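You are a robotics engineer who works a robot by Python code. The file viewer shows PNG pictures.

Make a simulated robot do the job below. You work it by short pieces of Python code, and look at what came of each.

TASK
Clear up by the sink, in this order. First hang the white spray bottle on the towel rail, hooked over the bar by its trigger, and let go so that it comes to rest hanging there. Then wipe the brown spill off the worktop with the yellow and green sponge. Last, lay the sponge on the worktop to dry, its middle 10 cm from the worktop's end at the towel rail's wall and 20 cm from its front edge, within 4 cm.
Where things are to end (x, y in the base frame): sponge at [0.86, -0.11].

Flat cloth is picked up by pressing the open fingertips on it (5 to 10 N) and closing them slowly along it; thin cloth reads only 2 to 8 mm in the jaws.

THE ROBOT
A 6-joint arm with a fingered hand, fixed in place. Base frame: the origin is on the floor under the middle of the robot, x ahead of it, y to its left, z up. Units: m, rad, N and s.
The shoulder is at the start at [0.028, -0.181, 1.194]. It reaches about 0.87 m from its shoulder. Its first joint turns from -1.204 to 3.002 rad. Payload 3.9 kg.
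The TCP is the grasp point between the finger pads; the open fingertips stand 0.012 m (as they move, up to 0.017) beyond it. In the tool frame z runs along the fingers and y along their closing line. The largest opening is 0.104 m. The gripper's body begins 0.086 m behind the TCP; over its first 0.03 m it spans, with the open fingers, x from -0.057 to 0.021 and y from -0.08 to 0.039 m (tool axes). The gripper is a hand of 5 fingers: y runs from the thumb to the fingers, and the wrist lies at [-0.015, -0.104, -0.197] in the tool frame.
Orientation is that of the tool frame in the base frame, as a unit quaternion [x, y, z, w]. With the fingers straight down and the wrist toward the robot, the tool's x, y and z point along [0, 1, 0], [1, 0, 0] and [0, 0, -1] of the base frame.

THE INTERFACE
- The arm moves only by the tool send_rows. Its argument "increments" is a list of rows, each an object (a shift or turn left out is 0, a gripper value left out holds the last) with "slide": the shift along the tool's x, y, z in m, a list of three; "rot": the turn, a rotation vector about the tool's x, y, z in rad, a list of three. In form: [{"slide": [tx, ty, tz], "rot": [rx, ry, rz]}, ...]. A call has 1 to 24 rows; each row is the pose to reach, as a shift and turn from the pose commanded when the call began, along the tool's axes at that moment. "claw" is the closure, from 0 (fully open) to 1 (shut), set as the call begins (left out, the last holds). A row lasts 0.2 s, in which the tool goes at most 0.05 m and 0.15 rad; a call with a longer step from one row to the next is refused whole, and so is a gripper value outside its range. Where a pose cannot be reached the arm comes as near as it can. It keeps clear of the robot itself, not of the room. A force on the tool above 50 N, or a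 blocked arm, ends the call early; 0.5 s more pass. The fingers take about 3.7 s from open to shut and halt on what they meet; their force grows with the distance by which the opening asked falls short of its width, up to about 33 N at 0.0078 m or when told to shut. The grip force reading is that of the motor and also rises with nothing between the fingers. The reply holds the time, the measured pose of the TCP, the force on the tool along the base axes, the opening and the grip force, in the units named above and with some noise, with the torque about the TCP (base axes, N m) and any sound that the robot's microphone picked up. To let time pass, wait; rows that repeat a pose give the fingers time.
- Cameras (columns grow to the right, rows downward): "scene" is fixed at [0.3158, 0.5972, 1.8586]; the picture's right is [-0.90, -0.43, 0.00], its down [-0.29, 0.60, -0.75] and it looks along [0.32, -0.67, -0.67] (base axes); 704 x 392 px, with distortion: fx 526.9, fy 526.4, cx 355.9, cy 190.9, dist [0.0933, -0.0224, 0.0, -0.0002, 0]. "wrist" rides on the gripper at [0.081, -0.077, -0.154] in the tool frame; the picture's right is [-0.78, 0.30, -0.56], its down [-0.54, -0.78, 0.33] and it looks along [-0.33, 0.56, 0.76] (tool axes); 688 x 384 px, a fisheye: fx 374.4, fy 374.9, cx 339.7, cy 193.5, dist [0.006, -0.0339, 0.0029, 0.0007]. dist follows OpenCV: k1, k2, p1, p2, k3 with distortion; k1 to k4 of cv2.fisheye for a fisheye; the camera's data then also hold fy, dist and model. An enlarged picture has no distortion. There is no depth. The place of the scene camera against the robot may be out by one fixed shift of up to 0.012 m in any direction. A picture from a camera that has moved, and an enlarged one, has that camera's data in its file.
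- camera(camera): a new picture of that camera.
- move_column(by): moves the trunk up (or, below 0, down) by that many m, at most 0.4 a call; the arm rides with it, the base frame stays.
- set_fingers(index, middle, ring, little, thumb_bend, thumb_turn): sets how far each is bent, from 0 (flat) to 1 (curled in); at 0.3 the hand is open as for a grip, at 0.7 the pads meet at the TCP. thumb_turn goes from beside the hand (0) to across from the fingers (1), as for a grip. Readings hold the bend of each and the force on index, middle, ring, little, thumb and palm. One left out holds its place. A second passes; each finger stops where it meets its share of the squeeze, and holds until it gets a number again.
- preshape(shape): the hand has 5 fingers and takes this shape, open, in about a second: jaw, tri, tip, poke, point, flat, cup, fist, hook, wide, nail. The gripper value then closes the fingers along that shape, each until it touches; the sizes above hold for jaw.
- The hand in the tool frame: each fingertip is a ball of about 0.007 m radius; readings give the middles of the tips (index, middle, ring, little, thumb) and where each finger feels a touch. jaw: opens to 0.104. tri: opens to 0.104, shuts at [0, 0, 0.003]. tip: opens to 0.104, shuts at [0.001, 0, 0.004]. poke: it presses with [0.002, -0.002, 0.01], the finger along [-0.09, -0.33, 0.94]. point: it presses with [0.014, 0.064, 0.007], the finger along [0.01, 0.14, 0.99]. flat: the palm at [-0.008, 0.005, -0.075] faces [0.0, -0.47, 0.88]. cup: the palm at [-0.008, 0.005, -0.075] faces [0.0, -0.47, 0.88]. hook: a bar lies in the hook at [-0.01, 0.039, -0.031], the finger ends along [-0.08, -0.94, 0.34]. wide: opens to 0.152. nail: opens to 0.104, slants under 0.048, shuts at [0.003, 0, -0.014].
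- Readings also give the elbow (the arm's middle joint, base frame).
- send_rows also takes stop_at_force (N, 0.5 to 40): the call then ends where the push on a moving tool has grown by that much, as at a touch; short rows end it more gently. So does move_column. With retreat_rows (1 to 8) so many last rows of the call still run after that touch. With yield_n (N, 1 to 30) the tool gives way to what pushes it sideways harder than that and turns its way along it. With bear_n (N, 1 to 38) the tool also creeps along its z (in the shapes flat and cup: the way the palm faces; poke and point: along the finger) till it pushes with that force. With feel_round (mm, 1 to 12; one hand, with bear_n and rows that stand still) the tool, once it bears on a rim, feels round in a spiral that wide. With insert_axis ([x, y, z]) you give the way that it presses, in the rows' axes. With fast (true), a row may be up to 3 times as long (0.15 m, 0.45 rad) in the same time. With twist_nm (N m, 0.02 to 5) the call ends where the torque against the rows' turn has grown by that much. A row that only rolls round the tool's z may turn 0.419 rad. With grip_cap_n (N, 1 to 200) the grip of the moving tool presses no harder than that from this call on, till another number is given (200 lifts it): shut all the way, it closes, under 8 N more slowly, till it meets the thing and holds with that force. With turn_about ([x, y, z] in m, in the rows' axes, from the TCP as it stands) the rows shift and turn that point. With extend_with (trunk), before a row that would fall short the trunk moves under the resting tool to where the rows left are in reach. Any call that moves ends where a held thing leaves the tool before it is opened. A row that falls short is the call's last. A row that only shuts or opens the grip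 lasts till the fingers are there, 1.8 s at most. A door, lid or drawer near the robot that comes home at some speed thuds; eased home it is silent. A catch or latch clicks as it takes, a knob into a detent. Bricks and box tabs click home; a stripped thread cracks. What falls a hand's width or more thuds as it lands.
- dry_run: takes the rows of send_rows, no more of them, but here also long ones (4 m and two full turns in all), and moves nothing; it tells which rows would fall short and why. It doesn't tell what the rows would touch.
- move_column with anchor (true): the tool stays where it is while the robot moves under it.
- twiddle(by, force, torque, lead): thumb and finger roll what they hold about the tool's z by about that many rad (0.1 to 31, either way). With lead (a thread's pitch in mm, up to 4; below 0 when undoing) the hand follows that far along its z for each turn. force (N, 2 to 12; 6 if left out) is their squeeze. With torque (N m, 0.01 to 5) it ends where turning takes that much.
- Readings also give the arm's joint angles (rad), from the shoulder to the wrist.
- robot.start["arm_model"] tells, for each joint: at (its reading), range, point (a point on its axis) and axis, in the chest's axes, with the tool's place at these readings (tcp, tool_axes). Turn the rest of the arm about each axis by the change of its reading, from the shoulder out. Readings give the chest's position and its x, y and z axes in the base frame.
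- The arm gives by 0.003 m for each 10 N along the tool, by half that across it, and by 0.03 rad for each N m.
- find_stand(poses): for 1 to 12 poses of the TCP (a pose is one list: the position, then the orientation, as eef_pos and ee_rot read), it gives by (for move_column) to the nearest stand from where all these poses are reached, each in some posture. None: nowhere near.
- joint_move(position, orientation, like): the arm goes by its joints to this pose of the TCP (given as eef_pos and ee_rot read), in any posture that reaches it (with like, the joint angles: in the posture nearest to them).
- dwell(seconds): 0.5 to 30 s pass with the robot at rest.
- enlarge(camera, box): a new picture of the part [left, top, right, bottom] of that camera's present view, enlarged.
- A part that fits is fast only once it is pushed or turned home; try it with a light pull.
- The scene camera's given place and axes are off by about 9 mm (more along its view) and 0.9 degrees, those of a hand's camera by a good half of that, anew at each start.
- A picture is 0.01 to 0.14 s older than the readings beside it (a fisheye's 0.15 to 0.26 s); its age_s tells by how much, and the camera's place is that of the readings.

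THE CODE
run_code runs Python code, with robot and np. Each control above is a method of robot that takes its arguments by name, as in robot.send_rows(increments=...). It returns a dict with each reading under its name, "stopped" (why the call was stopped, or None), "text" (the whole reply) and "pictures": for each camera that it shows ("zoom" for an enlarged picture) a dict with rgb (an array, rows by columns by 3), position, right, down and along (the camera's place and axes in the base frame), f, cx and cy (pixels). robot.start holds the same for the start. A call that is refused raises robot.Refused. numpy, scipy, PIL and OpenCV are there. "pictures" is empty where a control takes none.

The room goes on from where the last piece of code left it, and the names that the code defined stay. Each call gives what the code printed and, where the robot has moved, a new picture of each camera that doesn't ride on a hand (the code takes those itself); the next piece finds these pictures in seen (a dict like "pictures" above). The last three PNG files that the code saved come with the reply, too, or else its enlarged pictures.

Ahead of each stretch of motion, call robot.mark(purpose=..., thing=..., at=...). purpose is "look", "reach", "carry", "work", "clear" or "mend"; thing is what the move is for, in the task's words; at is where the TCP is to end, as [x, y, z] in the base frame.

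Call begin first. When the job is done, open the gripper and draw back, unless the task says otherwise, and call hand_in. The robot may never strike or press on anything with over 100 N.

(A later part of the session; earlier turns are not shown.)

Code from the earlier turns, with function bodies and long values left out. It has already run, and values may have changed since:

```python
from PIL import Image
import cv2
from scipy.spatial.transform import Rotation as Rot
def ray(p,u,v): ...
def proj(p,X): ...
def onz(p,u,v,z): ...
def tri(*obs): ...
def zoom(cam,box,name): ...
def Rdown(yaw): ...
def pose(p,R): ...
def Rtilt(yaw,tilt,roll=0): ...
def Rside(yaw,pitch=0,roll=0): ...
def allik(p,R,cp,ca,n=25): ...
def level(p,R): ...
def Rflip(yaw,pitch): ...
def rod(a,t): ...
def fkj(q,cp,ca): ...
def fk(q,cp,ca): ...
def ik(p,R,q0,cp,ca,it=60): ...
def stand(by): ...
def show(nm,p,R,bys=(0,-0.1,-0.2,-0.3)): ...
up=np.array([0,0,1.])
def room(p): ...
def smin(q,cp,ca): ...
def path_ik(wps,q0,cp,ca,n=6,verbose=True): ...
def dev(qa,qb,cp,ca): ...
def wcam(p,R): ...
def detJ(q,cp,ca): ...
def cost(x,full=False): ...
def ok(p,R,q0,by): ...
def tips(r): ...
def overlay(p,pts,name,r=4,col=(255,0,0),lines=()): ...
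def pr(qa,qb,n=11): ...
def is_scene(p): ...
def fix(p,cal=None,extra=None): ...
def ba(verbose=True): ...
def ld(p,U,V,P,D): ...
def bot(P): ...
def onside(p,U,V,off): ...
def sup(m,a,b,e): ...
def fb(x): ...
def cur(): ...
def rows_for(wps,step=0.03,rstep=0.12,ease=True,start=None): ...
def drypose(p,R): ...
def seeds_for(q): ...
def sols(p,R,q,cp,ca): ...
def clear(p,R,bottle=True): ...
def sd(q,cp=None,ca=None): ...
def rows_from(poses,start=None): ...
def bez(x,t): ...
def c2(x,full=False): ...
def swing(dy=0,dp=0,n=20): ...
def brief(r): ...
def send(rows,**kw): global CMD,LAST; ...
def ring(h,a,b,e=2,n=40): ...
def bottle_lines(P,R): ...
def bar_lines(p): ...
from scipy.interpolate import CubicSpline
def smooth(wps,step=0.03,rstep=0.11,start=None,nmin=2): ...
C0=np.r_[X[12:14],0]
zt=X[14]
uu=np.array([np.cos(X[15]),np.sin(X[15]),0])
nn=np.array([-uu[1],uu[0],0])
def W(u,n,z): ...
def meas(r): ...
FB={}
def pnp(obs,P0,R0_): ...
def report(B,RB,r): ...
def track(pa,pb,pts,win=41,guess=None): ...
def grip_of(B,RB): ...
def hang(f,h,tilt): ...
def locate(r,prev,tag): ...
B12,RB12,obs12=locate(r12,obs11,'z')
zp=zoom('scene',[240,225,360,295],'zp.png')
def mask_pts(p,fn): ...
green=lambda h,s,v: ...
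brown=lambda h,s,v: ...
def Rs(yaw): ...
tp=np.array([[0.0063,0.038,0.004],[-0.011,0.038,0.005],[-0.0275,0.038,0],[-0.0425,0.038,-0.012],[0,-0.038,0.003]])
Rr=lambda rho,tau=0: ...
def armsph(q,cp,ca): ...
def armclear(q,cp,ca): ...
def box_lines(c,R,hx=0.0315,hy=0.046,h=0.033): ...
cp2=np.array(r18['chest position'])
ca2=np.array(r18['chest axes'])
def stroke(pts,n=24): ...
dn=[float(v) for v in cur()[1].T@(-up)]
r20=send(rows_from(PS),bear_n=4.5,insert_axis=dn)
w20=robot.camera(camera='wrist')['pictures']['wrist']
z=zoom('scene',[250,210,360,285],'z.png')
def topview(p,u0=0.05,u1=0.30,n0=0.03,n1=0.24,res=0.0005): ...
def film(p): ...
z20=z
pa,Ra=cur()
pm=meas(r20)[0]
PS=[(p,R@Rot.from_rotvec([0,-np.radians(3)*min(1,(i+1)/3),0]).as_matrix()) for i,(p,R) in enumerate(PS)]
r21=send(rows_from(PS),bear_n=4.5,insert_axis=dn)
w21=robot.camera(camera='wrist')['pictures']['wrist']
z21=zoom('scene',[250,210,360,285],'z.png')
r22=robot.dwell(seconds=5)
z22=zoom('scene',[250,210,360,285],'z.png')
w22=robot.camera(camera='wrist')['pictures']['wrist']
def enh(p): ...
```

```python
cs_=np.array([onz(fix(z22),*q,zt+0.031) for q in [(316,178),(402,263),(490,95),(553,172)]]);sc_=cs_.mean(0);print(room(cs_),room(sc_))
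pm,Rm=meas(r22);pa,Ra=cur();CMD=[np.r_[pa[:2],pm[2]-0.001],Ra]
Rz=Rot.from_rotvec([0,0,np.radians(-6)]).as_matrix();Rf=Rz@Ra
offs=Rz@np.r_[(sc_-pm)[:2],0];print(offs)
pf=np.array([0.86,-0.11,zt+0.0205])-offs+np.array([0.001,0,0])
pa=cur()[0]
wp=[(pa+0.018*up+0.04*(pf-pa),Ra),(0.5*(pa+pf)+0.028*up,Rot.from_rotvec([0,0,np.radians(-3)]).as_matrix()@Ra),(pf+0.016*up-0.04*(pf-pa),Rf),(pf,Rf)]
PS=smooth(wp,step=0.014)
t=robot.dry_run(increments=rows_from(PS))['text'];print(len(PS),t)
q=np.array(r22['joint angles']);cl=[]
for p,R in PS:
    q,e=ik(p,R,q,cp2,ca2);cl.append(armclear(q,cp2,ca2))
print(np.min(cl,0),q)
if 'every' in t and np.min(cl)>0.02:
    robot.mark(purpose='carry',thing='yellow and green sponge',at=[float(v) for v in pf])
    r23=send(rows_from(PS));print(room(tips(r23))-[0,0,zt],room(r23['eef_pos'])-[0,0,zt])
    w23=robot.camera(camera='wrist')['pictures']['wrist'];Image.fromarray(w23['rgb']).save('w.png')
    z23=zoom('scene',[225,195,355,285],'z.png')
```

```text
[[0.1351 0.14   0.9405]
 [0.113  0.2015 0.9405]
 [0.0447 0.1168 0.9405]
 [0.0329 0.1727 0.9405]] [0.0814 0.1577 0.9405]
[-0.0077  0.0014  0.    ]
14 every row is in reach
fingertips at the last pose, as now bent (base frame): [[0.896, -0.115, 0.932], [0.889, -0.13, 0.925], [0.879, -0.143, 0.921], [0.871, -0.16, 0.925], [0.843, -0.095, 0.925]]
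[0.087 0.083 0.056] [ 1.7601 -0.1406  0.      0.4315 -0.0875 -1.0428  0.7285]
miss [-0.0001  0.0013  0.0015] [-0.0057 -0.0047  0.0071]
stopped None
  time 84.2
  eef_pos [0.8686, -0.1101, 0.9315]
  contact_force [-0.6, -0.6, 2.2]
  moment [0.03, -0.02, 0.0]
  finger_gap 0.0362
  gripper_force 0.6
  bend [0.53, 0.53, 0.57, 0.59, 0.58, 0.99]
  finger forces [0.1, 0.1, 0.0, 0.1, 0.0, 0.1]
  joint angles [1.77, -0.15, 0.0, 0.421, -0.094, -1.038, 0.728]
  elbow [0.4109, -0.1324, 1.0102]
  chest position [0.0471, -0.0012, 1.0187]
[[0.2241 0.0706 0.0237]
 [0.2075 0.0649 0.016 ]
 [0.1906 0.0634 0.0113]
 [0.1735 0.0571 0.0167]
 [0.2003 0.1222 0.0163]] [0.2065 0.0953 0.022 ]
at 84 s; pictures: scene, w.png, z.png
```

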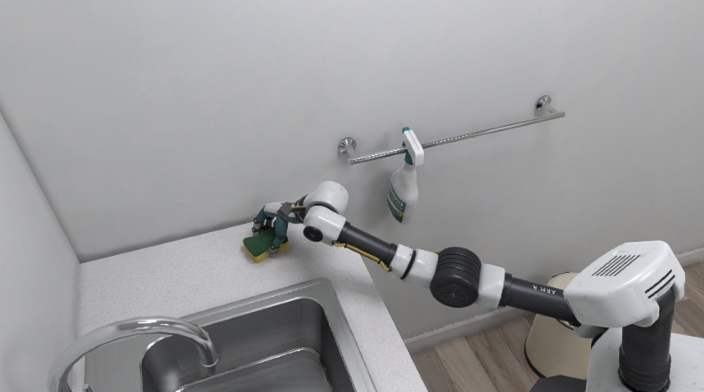

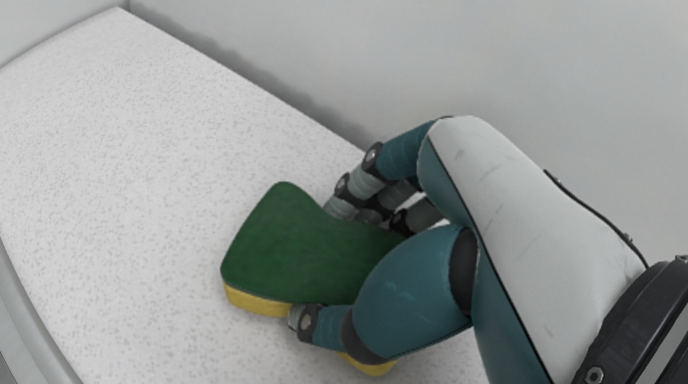

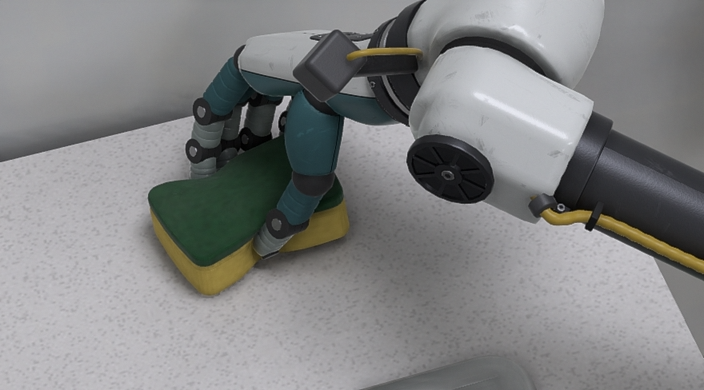

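```python
pa,Ra=cur();pend=W(0.05,0.17,1.07)
robot.mark(purpose='clear',thing='yellow and green sponge',at=[float(v) for v in pend])
r24=send([{'slide':[0,0,0]}],claw=0.0)
wp=[(pa-0.035*Ra[:,2],Ra),(pa-0.035*Ra[:,2]+np.array([-0.04,-0.01,0.04]),Ra),(pend,Ra)]
PS=smooth(wp,step=0.025)
t=robot.dry_run(increments=rows_from(PS))['text'];print(len(PS),t)
q=np.array(r24['joint angles']);cl=[]
for p,R in PS:
    q,e=ik(p,R,q,cp2,ca2);cl.append(armclear(q,cp2,ca2))
print(np.min(cl,0),q)
if 'every' in t and np.min(cl)>0.025 and r24['finger_gap']>0.085:
    r25=send(rows_from(PS))
    w25=robot.camera(camera='wrist')['pictures']['wrist'];Image.fromarray(w25['rgb']).save('w.png')
    z25=zoom('scene',[225,205,355,295],'z.png')
    zb=zoom('scene',[360,115,470,235],'zb.png')
```

```text
miss [-0.0024  0.0022  0.0017] [-0.0025 -0.0051  0.0058]
stopped None
  time 86.4
  eef_pos [0.8663, -0.1092, 0.9317]
  contact_force [0.1, 0.0, 0.1]
  moment [0.0, 0.0, 0.01]
  finger_gap 0.0962
  gripper_force 0.0
  bend [0.31, 0.3, 0.3, 0.31, 0.34, 0.97]
  finger forces [0.1, 0.0, 0.1, 0.0, 0.0, 0.0]
  joint angles [1.744, -0.154, 0.0, 0.476, -0.098, -1.068, 0.724]
  elbow [0.4149, -0.13, 1.0043]
  chest position [0.0478, -0.0026, 1.0172]
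12 every row is in reach
fingertips at the last pose, as now bent (base frame): [[0.758, -0.185, 1.077], [0.753, -0.199, 1.068], [0.748, -0.214, 1.064], [0.734, -0.232, 1.074], [0.649, -0.141, 1.063]]
[0.123 0.058 0.068] [ 1.5949 -0.0788  0.      1.4639 -0.0333 -1.9066  0.6266]
miss [-0.0014  0.0014 -0.0001] [-0.0041 -0.0037  0.0076]
stopped None
  time 89.9
  eef_pos [0.7036, -0.1661, 1.0699]
  contact_force [0.4, 0.9, 0.1]
  moment [0.01, -0.02, 0.01]
  finger_gap 0.0962
  gripper_force 0.1
  bend [0.31, 0.3, 0.3, 0.31, 0.34, 0.97]
  finger forces [0.1, 0.0, 0.1, 0.0, 0.0, 0.1]
  joint angles [1.602, -0.094, 0.0, 1.463, -0.045, -1.908, 0.618]
  elbow [0.4097, -0.1478, 0.9557]
  chest position [0.0466, -0.0016, 1.0175]
at 91 s; pictures: scene, w.png, z.png, zb.png
```

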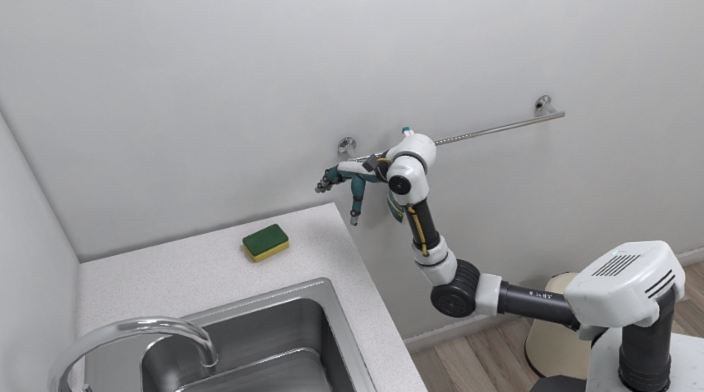

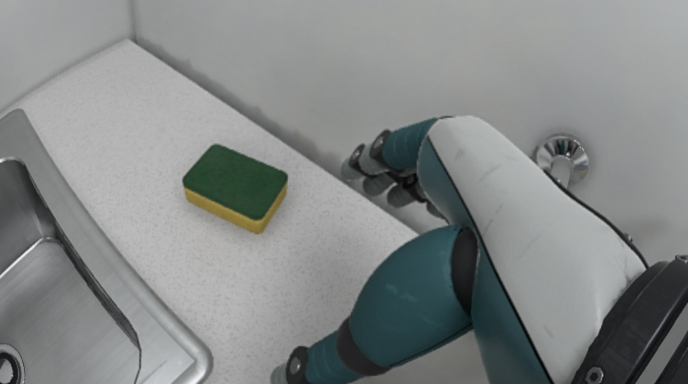

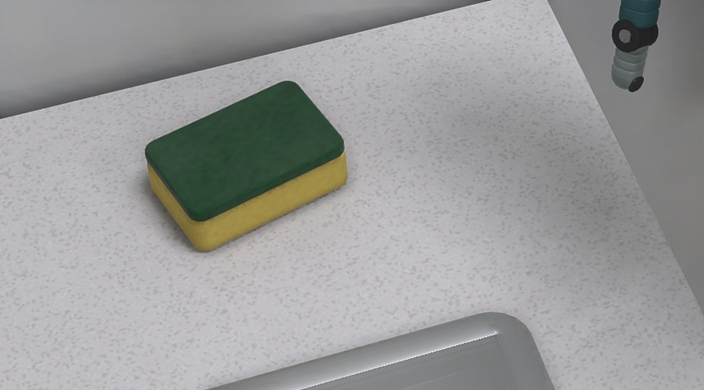

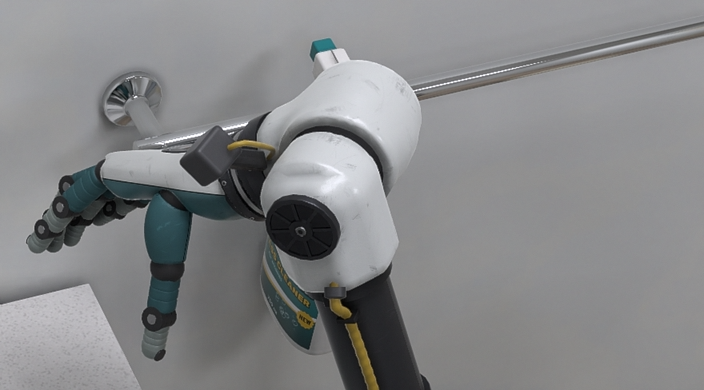

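```python
for p in (z25,w25):
    c=mask_pts(p,green)[0];pf_=fix(p);Q=np.array([onz(pf_,*q,0.940) for q in c[::2]])[:,:2]
    ctr=np.array(cv2.minAreaRect((Q*1000).astype(np.float32))[0])/1000;print(ctr,room(np.r_[ctr,0])[:2],np.linalg.norm(ctr-[0.86,-0.11]))
print('nozzle expected',proj(fix(zb),[B12+RB12@FB['nl'],B12+RB12@FB['nr']]))
r=robot.dwell(seconds=1.0)
zb2=zoom('scene',[360,115,470,235],'zb.png');print('bottle motion px',track(zb,zb2,[(320,45),(305,318)],win=21)-[(320,45),(305,318)])
z26=zoom('scene',[225,205,355,295],'z.png')
Image.fromarray(np.hstack([enh(z26),enh(w25)])).save('enh.png')
```

```text
[ 0.8648 -0.1105] [0.2034 0.0977] 0.004785551222732357
[ 0.8694 -0.1087] [0.208  0.0958] 0.009465720054905835
nozzle expected [[313.4344  39.9762]
 [330.4203  36.7462]]
bottle motion px [[-0.0101  0.0031]
 [ 0.0023  0.0096]]
at 94 s; pictures: scene, zb.png, z.png, enh.png
```

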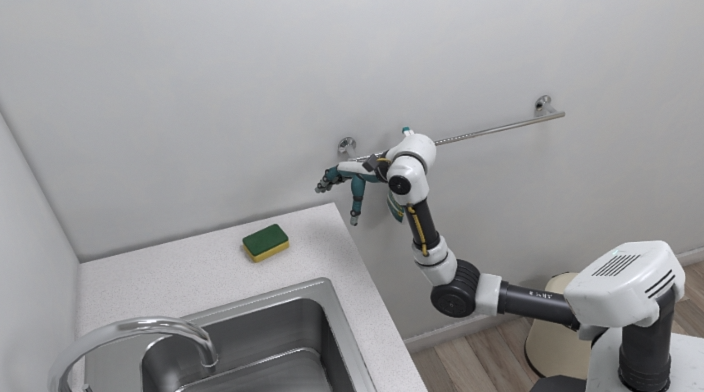

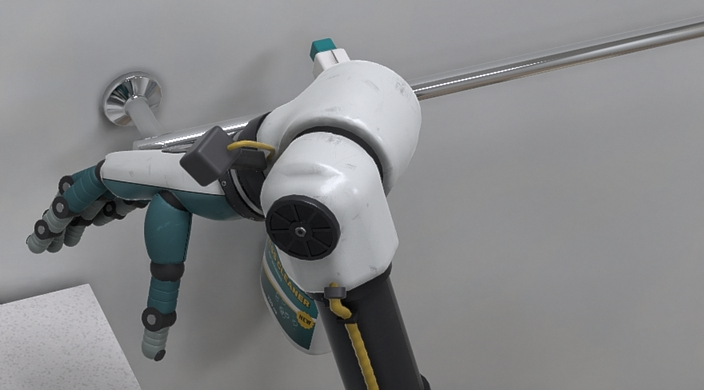

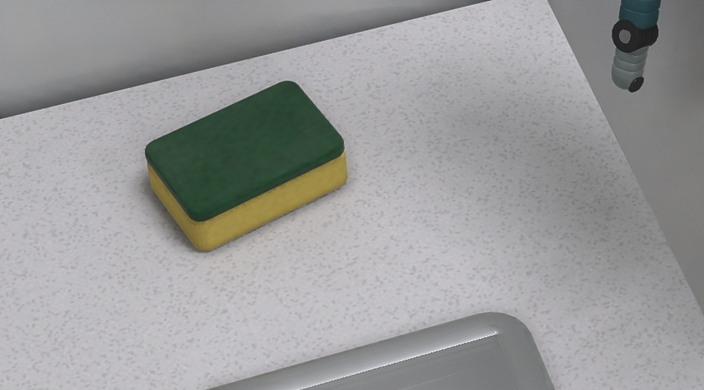

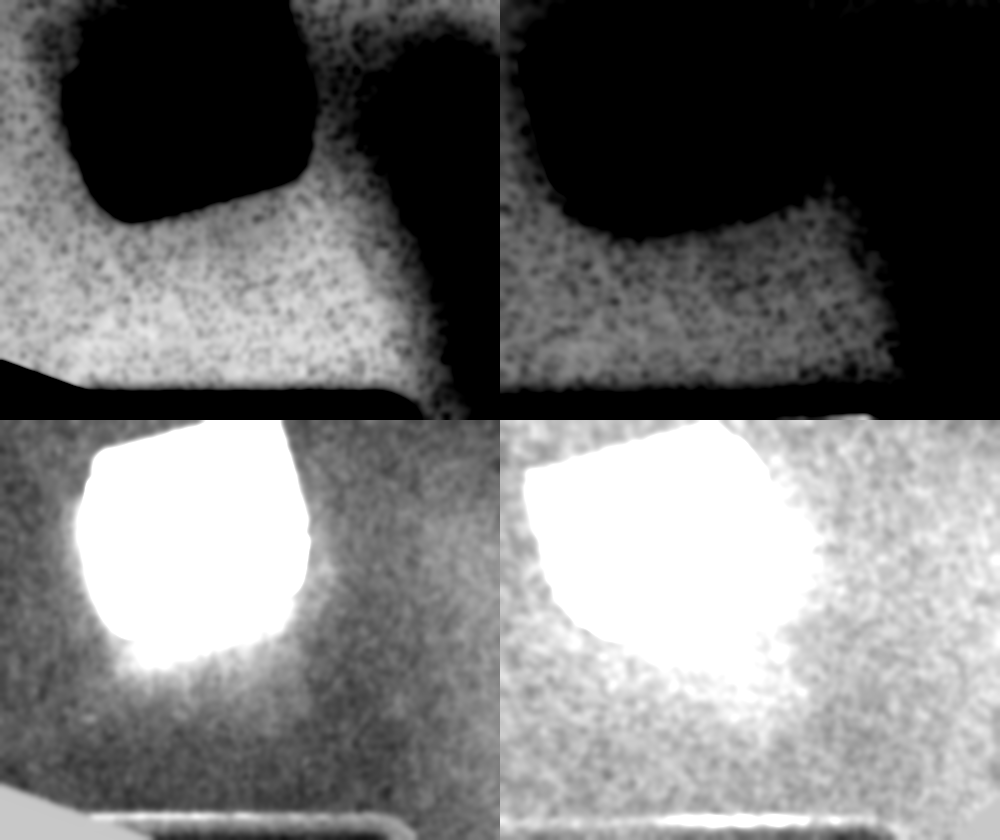

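Request:
hand_in()

```text
Handed in.
```

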